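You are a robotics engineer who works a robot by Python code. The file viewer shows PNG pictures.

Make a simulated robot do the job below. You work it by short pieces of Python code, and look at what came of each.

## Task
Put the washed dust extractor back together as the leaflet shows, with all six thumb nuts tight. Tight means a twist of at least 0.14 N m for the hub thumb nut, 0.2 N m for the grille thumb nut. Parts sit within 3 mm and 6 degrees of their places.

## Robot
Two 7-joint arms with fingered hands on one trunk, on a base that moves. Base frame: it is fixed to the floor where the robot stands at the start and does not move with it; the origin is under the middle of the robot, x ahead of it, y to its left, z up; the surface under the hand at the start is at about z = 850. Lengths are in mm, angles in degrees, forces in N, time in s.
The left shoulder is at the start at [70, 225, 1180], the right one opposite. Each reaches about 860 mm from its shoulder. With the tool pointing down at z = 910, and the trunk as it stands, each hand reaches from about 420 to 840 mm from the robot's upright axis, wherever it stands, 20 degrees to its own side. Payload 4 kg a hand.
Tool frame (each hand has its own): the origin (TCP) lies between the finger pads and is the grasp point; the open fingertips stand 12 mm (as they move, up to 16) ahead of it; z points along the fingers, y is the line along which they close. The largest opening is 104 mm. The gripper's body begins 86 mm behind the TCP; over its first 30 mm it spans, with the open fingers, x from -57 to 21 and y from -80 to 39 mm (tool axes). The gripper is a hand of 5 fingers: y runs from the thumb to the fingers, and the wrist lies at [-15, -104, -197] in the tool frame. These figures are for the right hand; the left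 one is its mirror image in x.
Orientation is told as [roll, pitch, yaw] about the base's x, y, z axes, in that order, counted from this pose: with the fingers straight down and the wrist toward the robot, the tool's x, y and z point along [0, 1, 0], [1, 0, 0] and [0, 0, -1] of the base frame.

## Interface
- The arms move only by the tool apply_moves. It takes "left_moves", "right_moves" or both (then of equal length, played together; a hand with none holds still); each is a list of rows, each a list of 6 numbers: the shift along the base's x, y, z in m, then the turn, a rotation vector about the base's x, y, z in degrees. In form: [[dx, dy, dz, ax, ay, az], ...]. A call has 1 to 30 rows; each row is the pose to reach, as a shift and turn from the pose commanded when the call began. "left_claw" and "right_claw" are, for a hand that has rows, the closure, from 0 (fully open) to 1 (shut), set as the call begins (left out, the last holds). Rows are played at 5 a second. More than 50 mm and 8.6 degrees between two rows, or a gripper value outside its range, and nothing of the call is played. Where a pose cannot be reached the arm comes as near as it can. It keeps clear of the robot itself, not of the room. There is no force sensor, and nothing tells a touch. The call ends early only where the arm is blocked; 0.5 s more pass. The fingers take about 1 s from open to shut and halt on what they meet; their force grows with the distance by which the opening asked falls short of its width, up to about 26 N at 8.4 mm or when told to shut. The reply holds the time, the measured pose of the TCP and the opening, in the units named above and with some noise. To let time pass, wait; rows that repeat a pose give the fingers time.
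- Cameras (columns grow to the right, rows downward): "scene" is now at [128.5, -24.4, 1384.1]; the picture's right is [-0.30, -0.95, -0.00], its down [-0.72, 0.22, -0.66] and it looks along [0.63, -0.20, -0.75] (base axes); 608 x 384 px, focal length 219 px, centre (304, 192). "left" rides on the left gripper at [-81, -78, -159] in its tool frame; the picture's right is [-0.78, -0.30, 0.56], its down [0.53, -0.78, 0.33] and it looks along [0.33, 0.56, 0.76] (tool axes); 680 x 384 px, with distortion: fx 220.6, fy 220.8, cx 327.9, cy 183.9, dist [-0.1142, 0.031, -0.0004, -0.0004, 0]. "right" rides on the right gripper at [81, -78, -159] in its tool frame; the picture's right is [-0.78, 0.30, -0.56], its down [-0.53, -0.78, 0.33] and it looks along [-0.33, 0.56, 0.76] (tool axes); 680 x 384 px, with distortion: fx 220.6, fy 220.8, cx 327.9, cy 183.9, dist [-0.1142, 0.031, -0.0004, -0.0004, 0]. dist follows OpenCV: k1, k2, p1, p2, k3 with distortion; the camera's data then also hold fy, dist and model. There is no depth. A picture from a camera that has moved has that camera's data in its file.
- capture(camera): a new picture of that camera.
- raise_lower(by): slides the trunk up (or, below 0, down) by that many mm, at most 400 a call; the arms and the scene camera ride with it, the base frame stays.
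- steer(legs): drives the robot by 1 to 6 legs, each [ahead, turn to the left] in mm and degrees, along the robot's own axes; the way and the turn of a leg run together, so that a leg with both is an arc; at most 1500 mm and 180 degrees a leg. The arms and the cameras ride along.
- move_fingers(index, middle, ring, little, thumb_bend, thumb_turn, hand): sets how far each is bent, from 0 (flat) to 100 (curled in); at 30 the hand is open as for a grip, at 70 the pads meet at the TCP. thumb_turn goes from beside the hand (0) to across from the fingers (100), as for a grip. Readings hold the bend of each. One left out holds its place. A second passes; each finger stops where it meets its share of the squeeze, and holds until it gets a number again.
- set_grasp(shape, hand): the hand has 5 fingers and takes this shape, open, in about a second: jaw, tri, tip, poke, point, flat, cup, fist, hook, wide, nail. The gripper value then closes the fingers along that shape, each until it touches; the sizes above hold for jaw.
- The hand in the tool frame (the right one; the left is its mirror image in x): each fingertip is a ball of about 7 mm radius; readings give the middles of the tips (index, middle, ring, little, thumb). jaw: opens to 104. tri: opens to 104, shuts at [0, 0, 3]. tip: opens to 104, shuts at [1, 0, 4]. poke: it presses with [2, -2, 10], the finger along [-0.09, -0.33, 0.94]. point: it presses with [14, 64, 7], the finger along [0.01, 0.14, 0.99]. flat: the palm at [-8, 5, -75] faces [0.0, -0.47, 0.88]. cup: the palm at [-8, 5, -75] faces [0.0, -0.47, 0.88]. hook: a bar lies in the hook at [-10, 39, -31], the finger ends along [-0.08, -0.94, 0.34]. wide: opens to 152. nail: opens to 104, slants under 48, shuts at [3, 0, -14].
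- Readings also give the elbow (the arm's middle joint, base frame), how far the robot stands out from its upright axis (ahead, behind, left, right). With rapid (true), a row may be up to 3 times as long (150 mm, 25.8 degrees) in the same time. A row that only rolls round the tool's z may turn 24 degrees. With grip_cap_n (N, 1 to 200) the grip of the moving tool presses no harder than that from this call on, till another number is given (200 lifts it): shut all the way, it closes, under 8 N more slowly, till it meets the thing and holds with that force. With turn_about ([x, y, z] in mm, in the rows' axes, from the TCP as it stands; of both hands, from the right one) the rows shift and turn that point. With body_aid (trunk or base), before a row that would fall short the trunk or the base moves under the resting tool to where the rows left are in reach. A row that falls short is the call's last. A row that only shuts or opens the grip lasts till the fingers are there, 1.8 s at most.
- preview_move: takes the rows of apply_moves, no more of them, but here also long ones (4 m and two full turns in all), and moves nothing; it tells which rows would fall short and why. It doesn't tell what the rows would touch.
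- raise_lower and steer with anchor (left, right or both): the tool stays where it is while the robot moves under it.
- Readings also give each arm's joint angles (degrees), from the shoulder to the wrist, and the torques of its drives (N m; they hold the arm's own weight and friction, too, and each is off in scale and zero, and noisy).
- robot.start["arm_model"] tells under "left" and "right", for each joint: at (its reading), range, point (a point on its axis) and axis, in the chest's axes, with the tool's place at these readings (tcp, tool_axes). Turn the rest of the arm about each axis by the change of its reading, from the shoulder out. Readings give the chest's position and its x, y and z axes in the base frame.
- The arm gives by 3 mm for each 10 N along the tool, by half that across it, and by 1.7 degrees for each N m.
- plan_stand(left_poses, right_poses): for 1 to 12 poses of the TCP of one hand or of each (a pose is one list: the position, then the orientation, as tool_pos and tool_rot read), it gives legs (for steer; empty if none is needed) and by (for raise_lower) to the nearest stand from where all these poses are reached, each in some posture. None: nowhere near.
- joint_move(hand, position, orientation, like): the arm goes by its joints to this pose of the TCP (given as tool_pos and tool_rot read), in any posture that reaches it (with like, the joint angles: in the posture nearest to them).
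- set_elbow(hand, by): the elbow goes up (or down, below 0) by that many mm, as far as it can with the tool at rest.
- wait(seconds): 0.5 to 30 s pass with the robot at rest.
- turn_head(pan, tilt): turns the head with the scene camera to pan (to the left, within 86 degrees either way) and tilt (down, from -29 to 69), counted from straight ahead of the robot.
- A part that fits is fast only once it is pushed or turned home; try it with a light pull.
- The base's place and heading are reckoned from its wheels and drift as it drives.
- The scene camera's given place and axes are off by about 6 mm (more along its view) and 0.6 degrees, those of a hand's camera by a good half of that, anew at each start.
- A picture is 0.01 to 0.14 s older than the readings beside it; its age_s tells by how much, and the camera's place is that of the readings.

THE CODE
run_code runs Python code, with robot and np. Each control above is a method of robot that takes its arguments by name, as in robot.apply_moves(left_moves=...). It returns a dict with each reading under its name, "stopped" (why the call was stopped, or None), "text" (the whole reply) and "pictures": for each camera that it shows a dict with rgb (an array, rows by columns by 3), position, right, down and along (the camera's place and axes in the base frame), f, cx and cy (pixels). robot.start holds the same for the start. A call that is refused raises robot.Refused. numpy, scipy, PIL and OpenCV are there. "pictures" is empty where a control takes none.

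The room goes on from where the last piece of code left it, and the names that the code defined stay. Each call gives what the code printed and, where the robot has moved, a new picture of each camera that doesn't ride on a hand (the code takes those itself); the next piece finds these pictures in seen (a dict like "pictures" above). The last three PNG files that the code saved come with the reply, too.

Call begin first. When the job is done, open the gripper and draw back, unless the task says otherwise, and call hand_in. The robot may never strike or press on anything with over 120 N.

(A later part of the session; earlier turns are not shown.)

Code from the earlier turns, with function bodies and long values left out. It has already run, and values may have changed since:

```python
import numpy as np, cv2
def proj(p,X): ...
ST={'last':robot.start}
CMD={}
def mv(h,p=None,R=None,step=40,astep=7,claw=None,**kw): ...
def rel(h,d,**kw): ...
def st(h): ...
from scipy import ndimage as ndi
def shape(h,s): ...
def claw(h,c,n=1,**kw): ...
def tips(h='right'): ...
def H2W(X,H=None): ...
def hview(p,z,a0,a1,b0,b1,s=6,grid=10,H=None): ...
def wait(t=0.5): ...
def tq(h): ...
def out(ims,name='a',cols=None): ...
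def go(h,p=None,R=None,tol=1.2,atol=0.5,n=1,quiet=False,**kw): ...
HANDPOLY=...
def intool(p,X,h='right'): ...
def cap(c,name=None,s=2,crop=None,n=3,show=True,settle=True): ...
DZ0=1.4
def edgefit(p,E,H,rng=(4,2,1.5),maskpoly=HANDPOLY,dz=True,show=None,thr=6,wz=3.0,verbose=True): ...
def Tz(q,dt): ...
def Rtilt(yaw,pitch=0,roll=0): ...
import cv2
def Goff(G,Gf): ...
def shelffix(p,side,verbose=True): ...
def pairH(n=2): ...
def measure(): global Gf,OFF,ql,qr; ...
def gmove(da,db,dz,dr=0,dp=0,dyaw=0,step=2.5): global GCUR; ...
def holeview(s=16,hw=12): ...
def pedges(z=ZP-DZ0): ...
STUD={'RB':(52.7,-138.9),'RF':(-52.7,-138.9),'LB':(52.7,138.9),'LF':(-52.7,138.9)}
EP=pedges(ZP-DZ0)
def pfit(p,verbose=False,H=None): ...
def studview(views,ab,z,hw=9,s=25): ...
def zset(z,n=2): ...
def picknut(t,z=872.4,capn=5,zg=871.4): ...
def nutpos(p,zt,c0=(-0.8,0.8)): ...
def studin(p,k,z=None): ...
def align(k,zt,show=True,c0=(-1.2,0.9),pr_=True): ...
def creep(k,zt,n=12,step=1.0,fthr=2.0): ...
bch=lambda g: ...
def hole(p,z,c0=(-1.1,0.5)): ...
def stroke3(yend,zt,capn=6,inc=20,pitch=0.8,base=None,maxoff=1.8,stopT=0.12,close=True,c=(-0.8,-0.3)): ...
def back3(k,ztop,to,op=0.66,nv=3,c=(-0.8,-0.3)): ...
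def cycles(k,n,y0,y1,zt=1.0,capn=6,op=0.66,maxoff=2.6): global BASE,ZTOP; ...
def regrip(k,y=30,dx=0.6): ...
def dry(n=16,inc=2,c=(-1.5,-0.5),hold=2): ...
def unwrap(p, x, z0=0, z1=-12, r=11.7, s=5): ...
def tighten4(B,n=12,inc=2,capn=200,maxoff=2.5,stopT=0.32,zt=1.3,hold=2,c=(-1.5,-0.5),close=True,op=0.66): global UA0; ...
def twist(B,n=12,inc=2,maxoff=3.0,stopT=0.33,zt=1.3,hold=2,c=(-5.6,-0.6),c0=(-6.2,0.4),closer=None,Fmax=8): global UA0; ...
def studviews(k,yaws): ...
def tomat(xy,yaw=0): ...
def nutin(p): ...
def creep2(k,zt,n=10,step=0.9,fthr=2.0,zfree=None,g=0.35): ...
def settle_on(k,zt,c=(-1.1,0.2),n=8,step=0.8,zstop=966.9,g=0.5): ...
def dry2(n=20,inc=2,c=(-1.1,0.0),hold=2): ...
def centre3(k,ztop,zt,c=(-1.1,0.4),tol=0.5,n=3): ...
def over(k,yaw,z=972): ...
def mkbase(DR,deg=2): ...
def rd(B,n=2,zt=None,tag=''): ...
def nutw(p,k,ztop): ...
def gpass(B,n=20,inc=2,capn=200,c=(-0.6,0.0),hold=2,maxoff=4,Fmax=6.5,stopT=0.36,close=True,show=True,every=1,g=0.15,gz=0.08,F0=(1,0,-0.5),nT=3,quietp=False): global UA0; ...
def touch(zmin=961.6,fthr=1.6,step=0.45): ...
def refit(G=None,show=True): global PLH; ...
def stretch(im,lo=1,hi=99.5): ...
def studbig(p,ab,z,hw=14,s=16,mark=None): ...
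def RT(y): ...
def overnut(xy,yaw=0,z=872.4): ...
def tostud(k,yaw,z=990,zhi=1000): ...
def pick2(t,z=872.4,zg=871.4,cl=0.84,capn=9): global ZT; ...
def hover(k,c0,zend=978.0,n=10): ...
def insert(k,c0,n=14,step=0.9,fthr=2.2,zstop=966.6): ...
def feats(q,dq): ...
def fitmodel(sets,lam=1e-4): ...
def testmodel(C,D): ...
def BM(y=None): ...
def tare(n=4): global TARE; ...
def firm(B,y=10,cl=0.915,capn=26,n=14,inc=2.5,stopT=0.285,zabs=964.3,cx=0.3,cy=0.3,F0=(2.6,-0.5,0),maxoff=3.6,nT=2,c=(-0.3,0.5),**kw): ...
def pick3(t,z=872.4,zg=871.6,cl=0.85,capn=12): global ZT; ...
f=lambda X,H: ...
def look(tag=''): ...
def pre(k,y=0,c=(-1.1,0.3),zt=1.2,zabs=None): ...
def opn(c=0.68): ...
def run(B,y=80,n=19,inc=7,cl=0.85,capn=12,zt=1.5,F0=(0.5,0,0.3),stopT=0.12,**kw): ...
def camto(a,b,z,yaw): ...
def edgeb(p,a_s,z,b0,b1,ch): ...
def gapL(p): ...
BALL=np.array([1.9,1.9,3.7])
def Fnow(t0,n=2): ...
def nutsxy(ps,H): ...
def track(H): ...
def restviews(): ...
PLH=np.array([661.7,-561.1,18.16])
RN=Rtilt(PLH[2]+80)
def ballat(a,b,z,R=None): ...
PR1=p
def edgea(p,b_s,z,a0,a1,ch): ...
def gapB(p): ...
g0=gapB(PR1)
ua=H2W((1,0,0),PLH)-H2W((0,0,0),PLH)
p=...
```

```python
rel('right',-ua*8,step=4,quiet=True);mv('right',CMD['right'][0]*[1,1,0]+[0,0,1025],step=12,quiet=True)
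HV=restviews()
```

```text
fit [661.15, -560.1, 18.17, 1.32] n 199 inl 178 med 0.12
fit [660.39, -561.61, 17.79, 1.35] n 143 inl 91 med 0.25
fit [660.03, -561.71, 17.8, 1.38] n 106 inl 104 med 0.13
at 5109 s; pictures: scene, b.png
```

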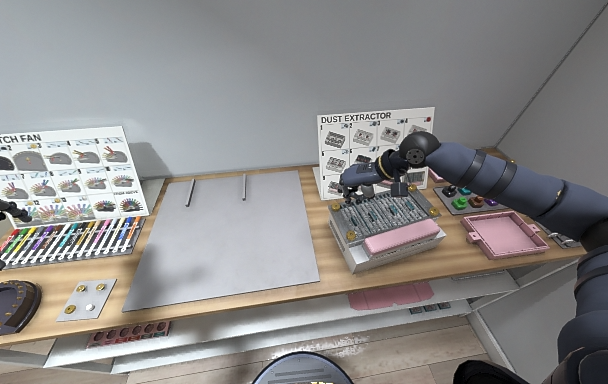

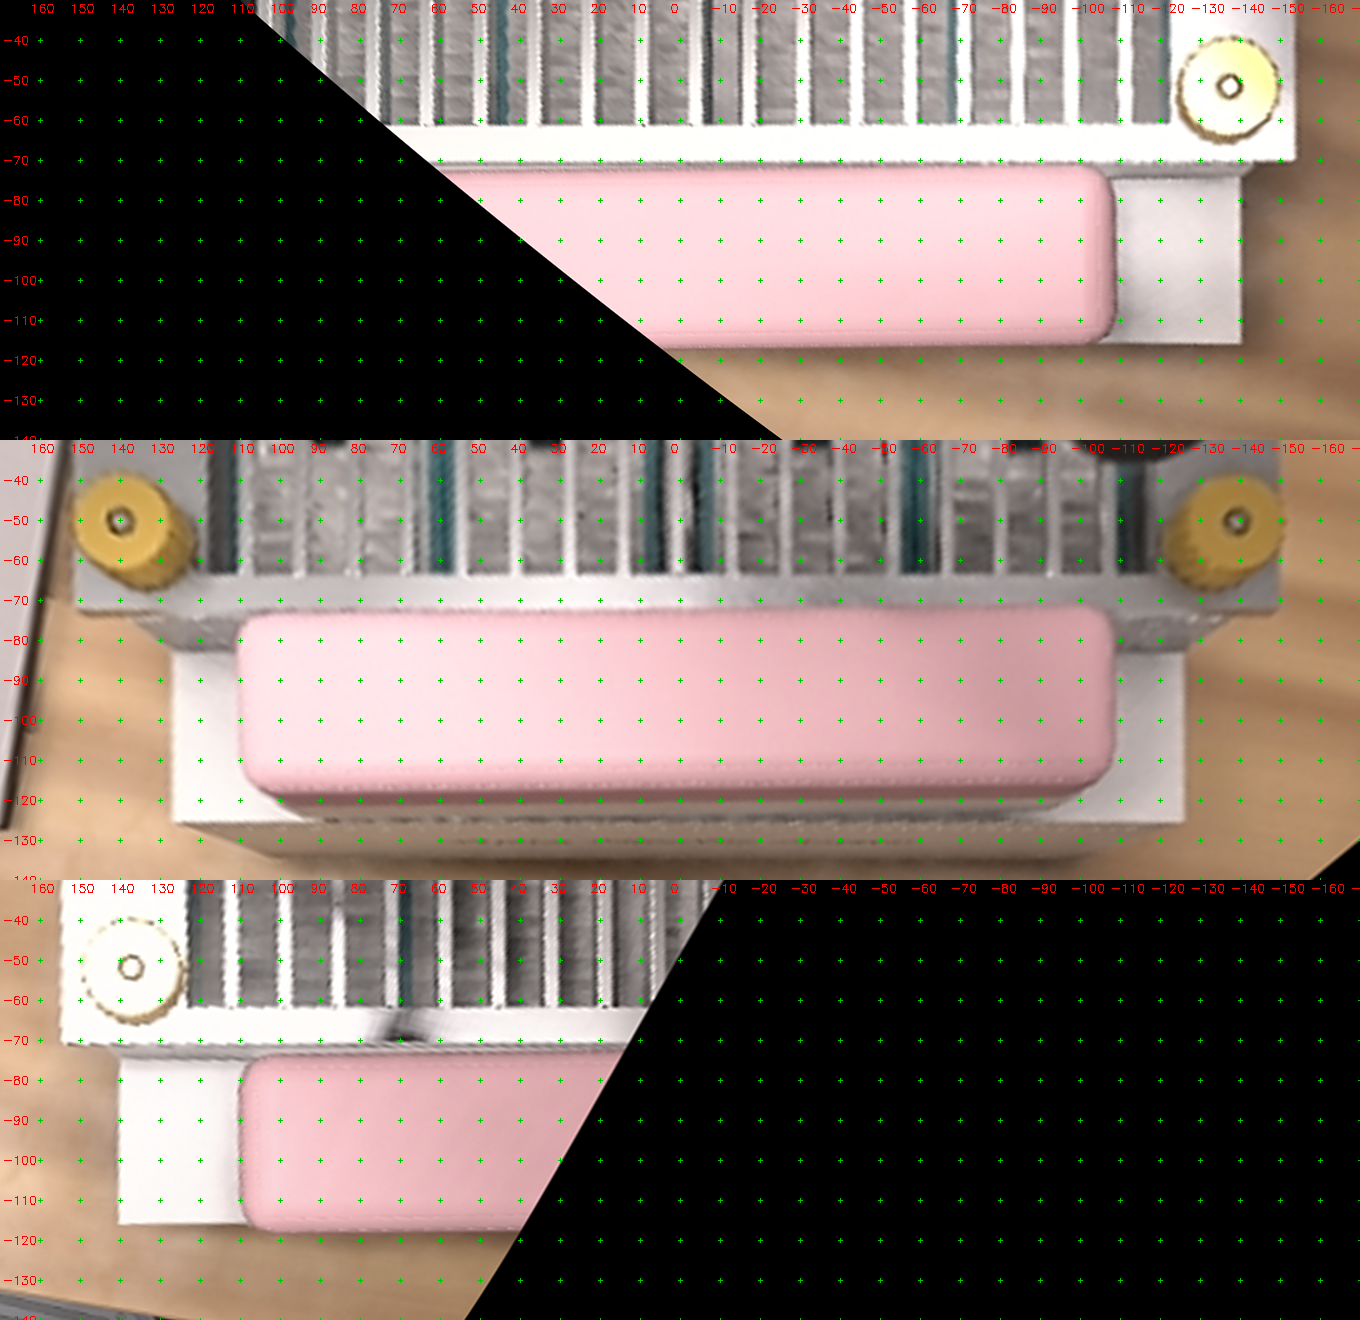

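```python
W=H2W((0,-120,0),PLH);mv('right',CMD['right'][0]+[0,0,40],step=20,quiet=True);mv('right',[W[0],W[1],1095],Rtilt(26),step=20,astep=6,quiet=True);wait(0.5)
p=cap('right');Hf=edgefit(p,EP,PLH,rng=(4,2,1.5),maskpoly=HANDPOLY,verbose=True,wz=6.0)
out([hview(p,957,-150,90,-175,175,s=3,grid=50,H=Hf)],'b',cols=1)
mv('right',[560,-690,1140],Rtilt(20),step=20,astep=6,quiet=True)
shape('right','jaw');claw('right',0.0,5,grip_cap_n=200);shape('left','jaw');claw('left',0.0,5,grip_cap_n=200)
mv('right',[500,-720,1160],Rtilt(10),step=20,astep=6);st('left')
wait(3);ps=cap('scene');out([cv2.resize(ps['rgb'][90:300,290:530],None,fx=4.5,fy=4.5,interpolation=cv2.INTER_CUBIC)],'a')
```

```text
fit [662.19, -560.37, 18.13, 1.23] n 271 inl 239 med 0.25
right t 5121.7 pos [ 499.5 -718.9 1160.8] rot [-0.2 -0.5 10.3] err [-0.5  1.1  0.8] aerr [-0.109 -0.527  0.299] open 96.5 q [ 82. 117. -65. 133.  96. -64.  14.]
left t 5121.7 pos [ 452.2  198.8 1132.8] rot [-0.3  0.1 20.1] err [-0.3 -1.5  1.6] aerr [ 0.034 -0.094 -0.   ] open 101.7 q [ 122.  112. -100.  126.   74.  -80.   29.]
at 5126 s; pictures: scene, b.png, a.png
```

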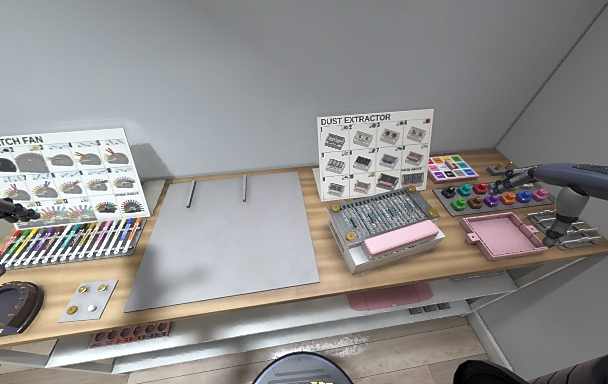

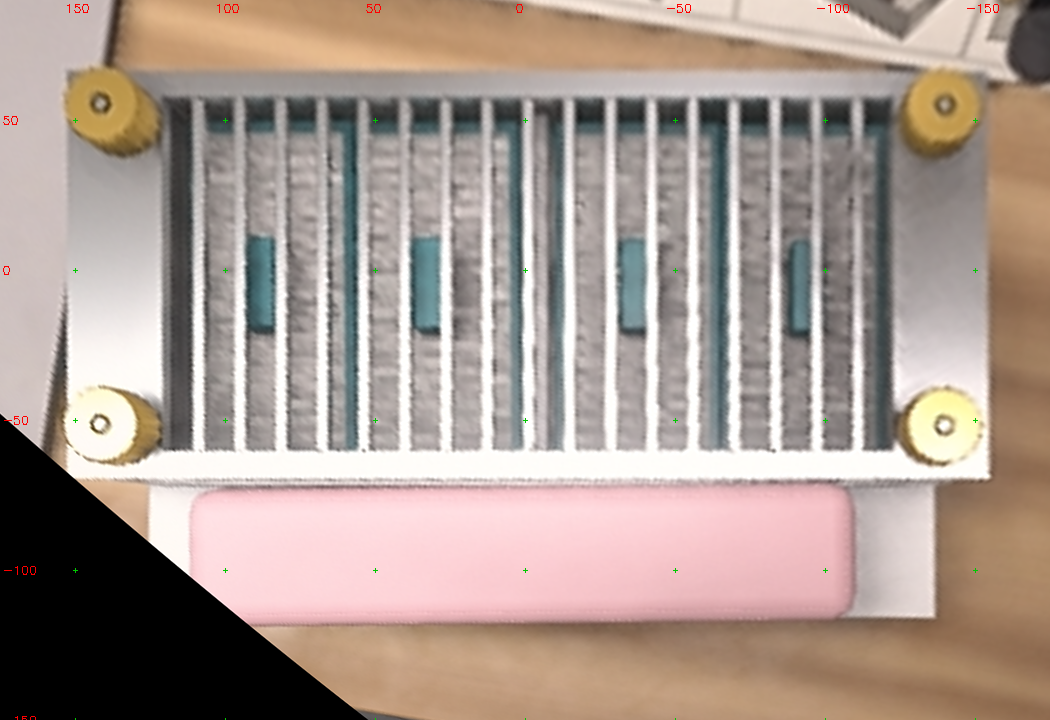

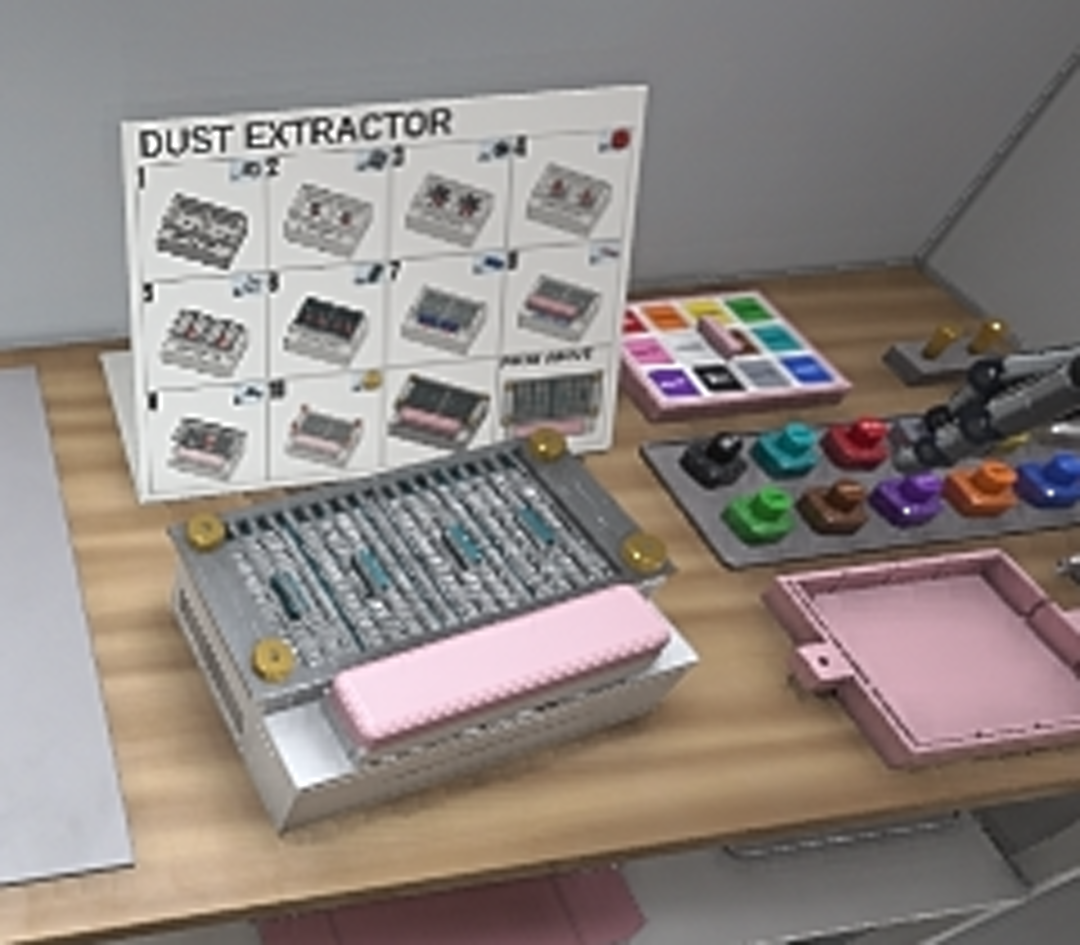

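Request:
hand_in()

```text
Handed in.
```

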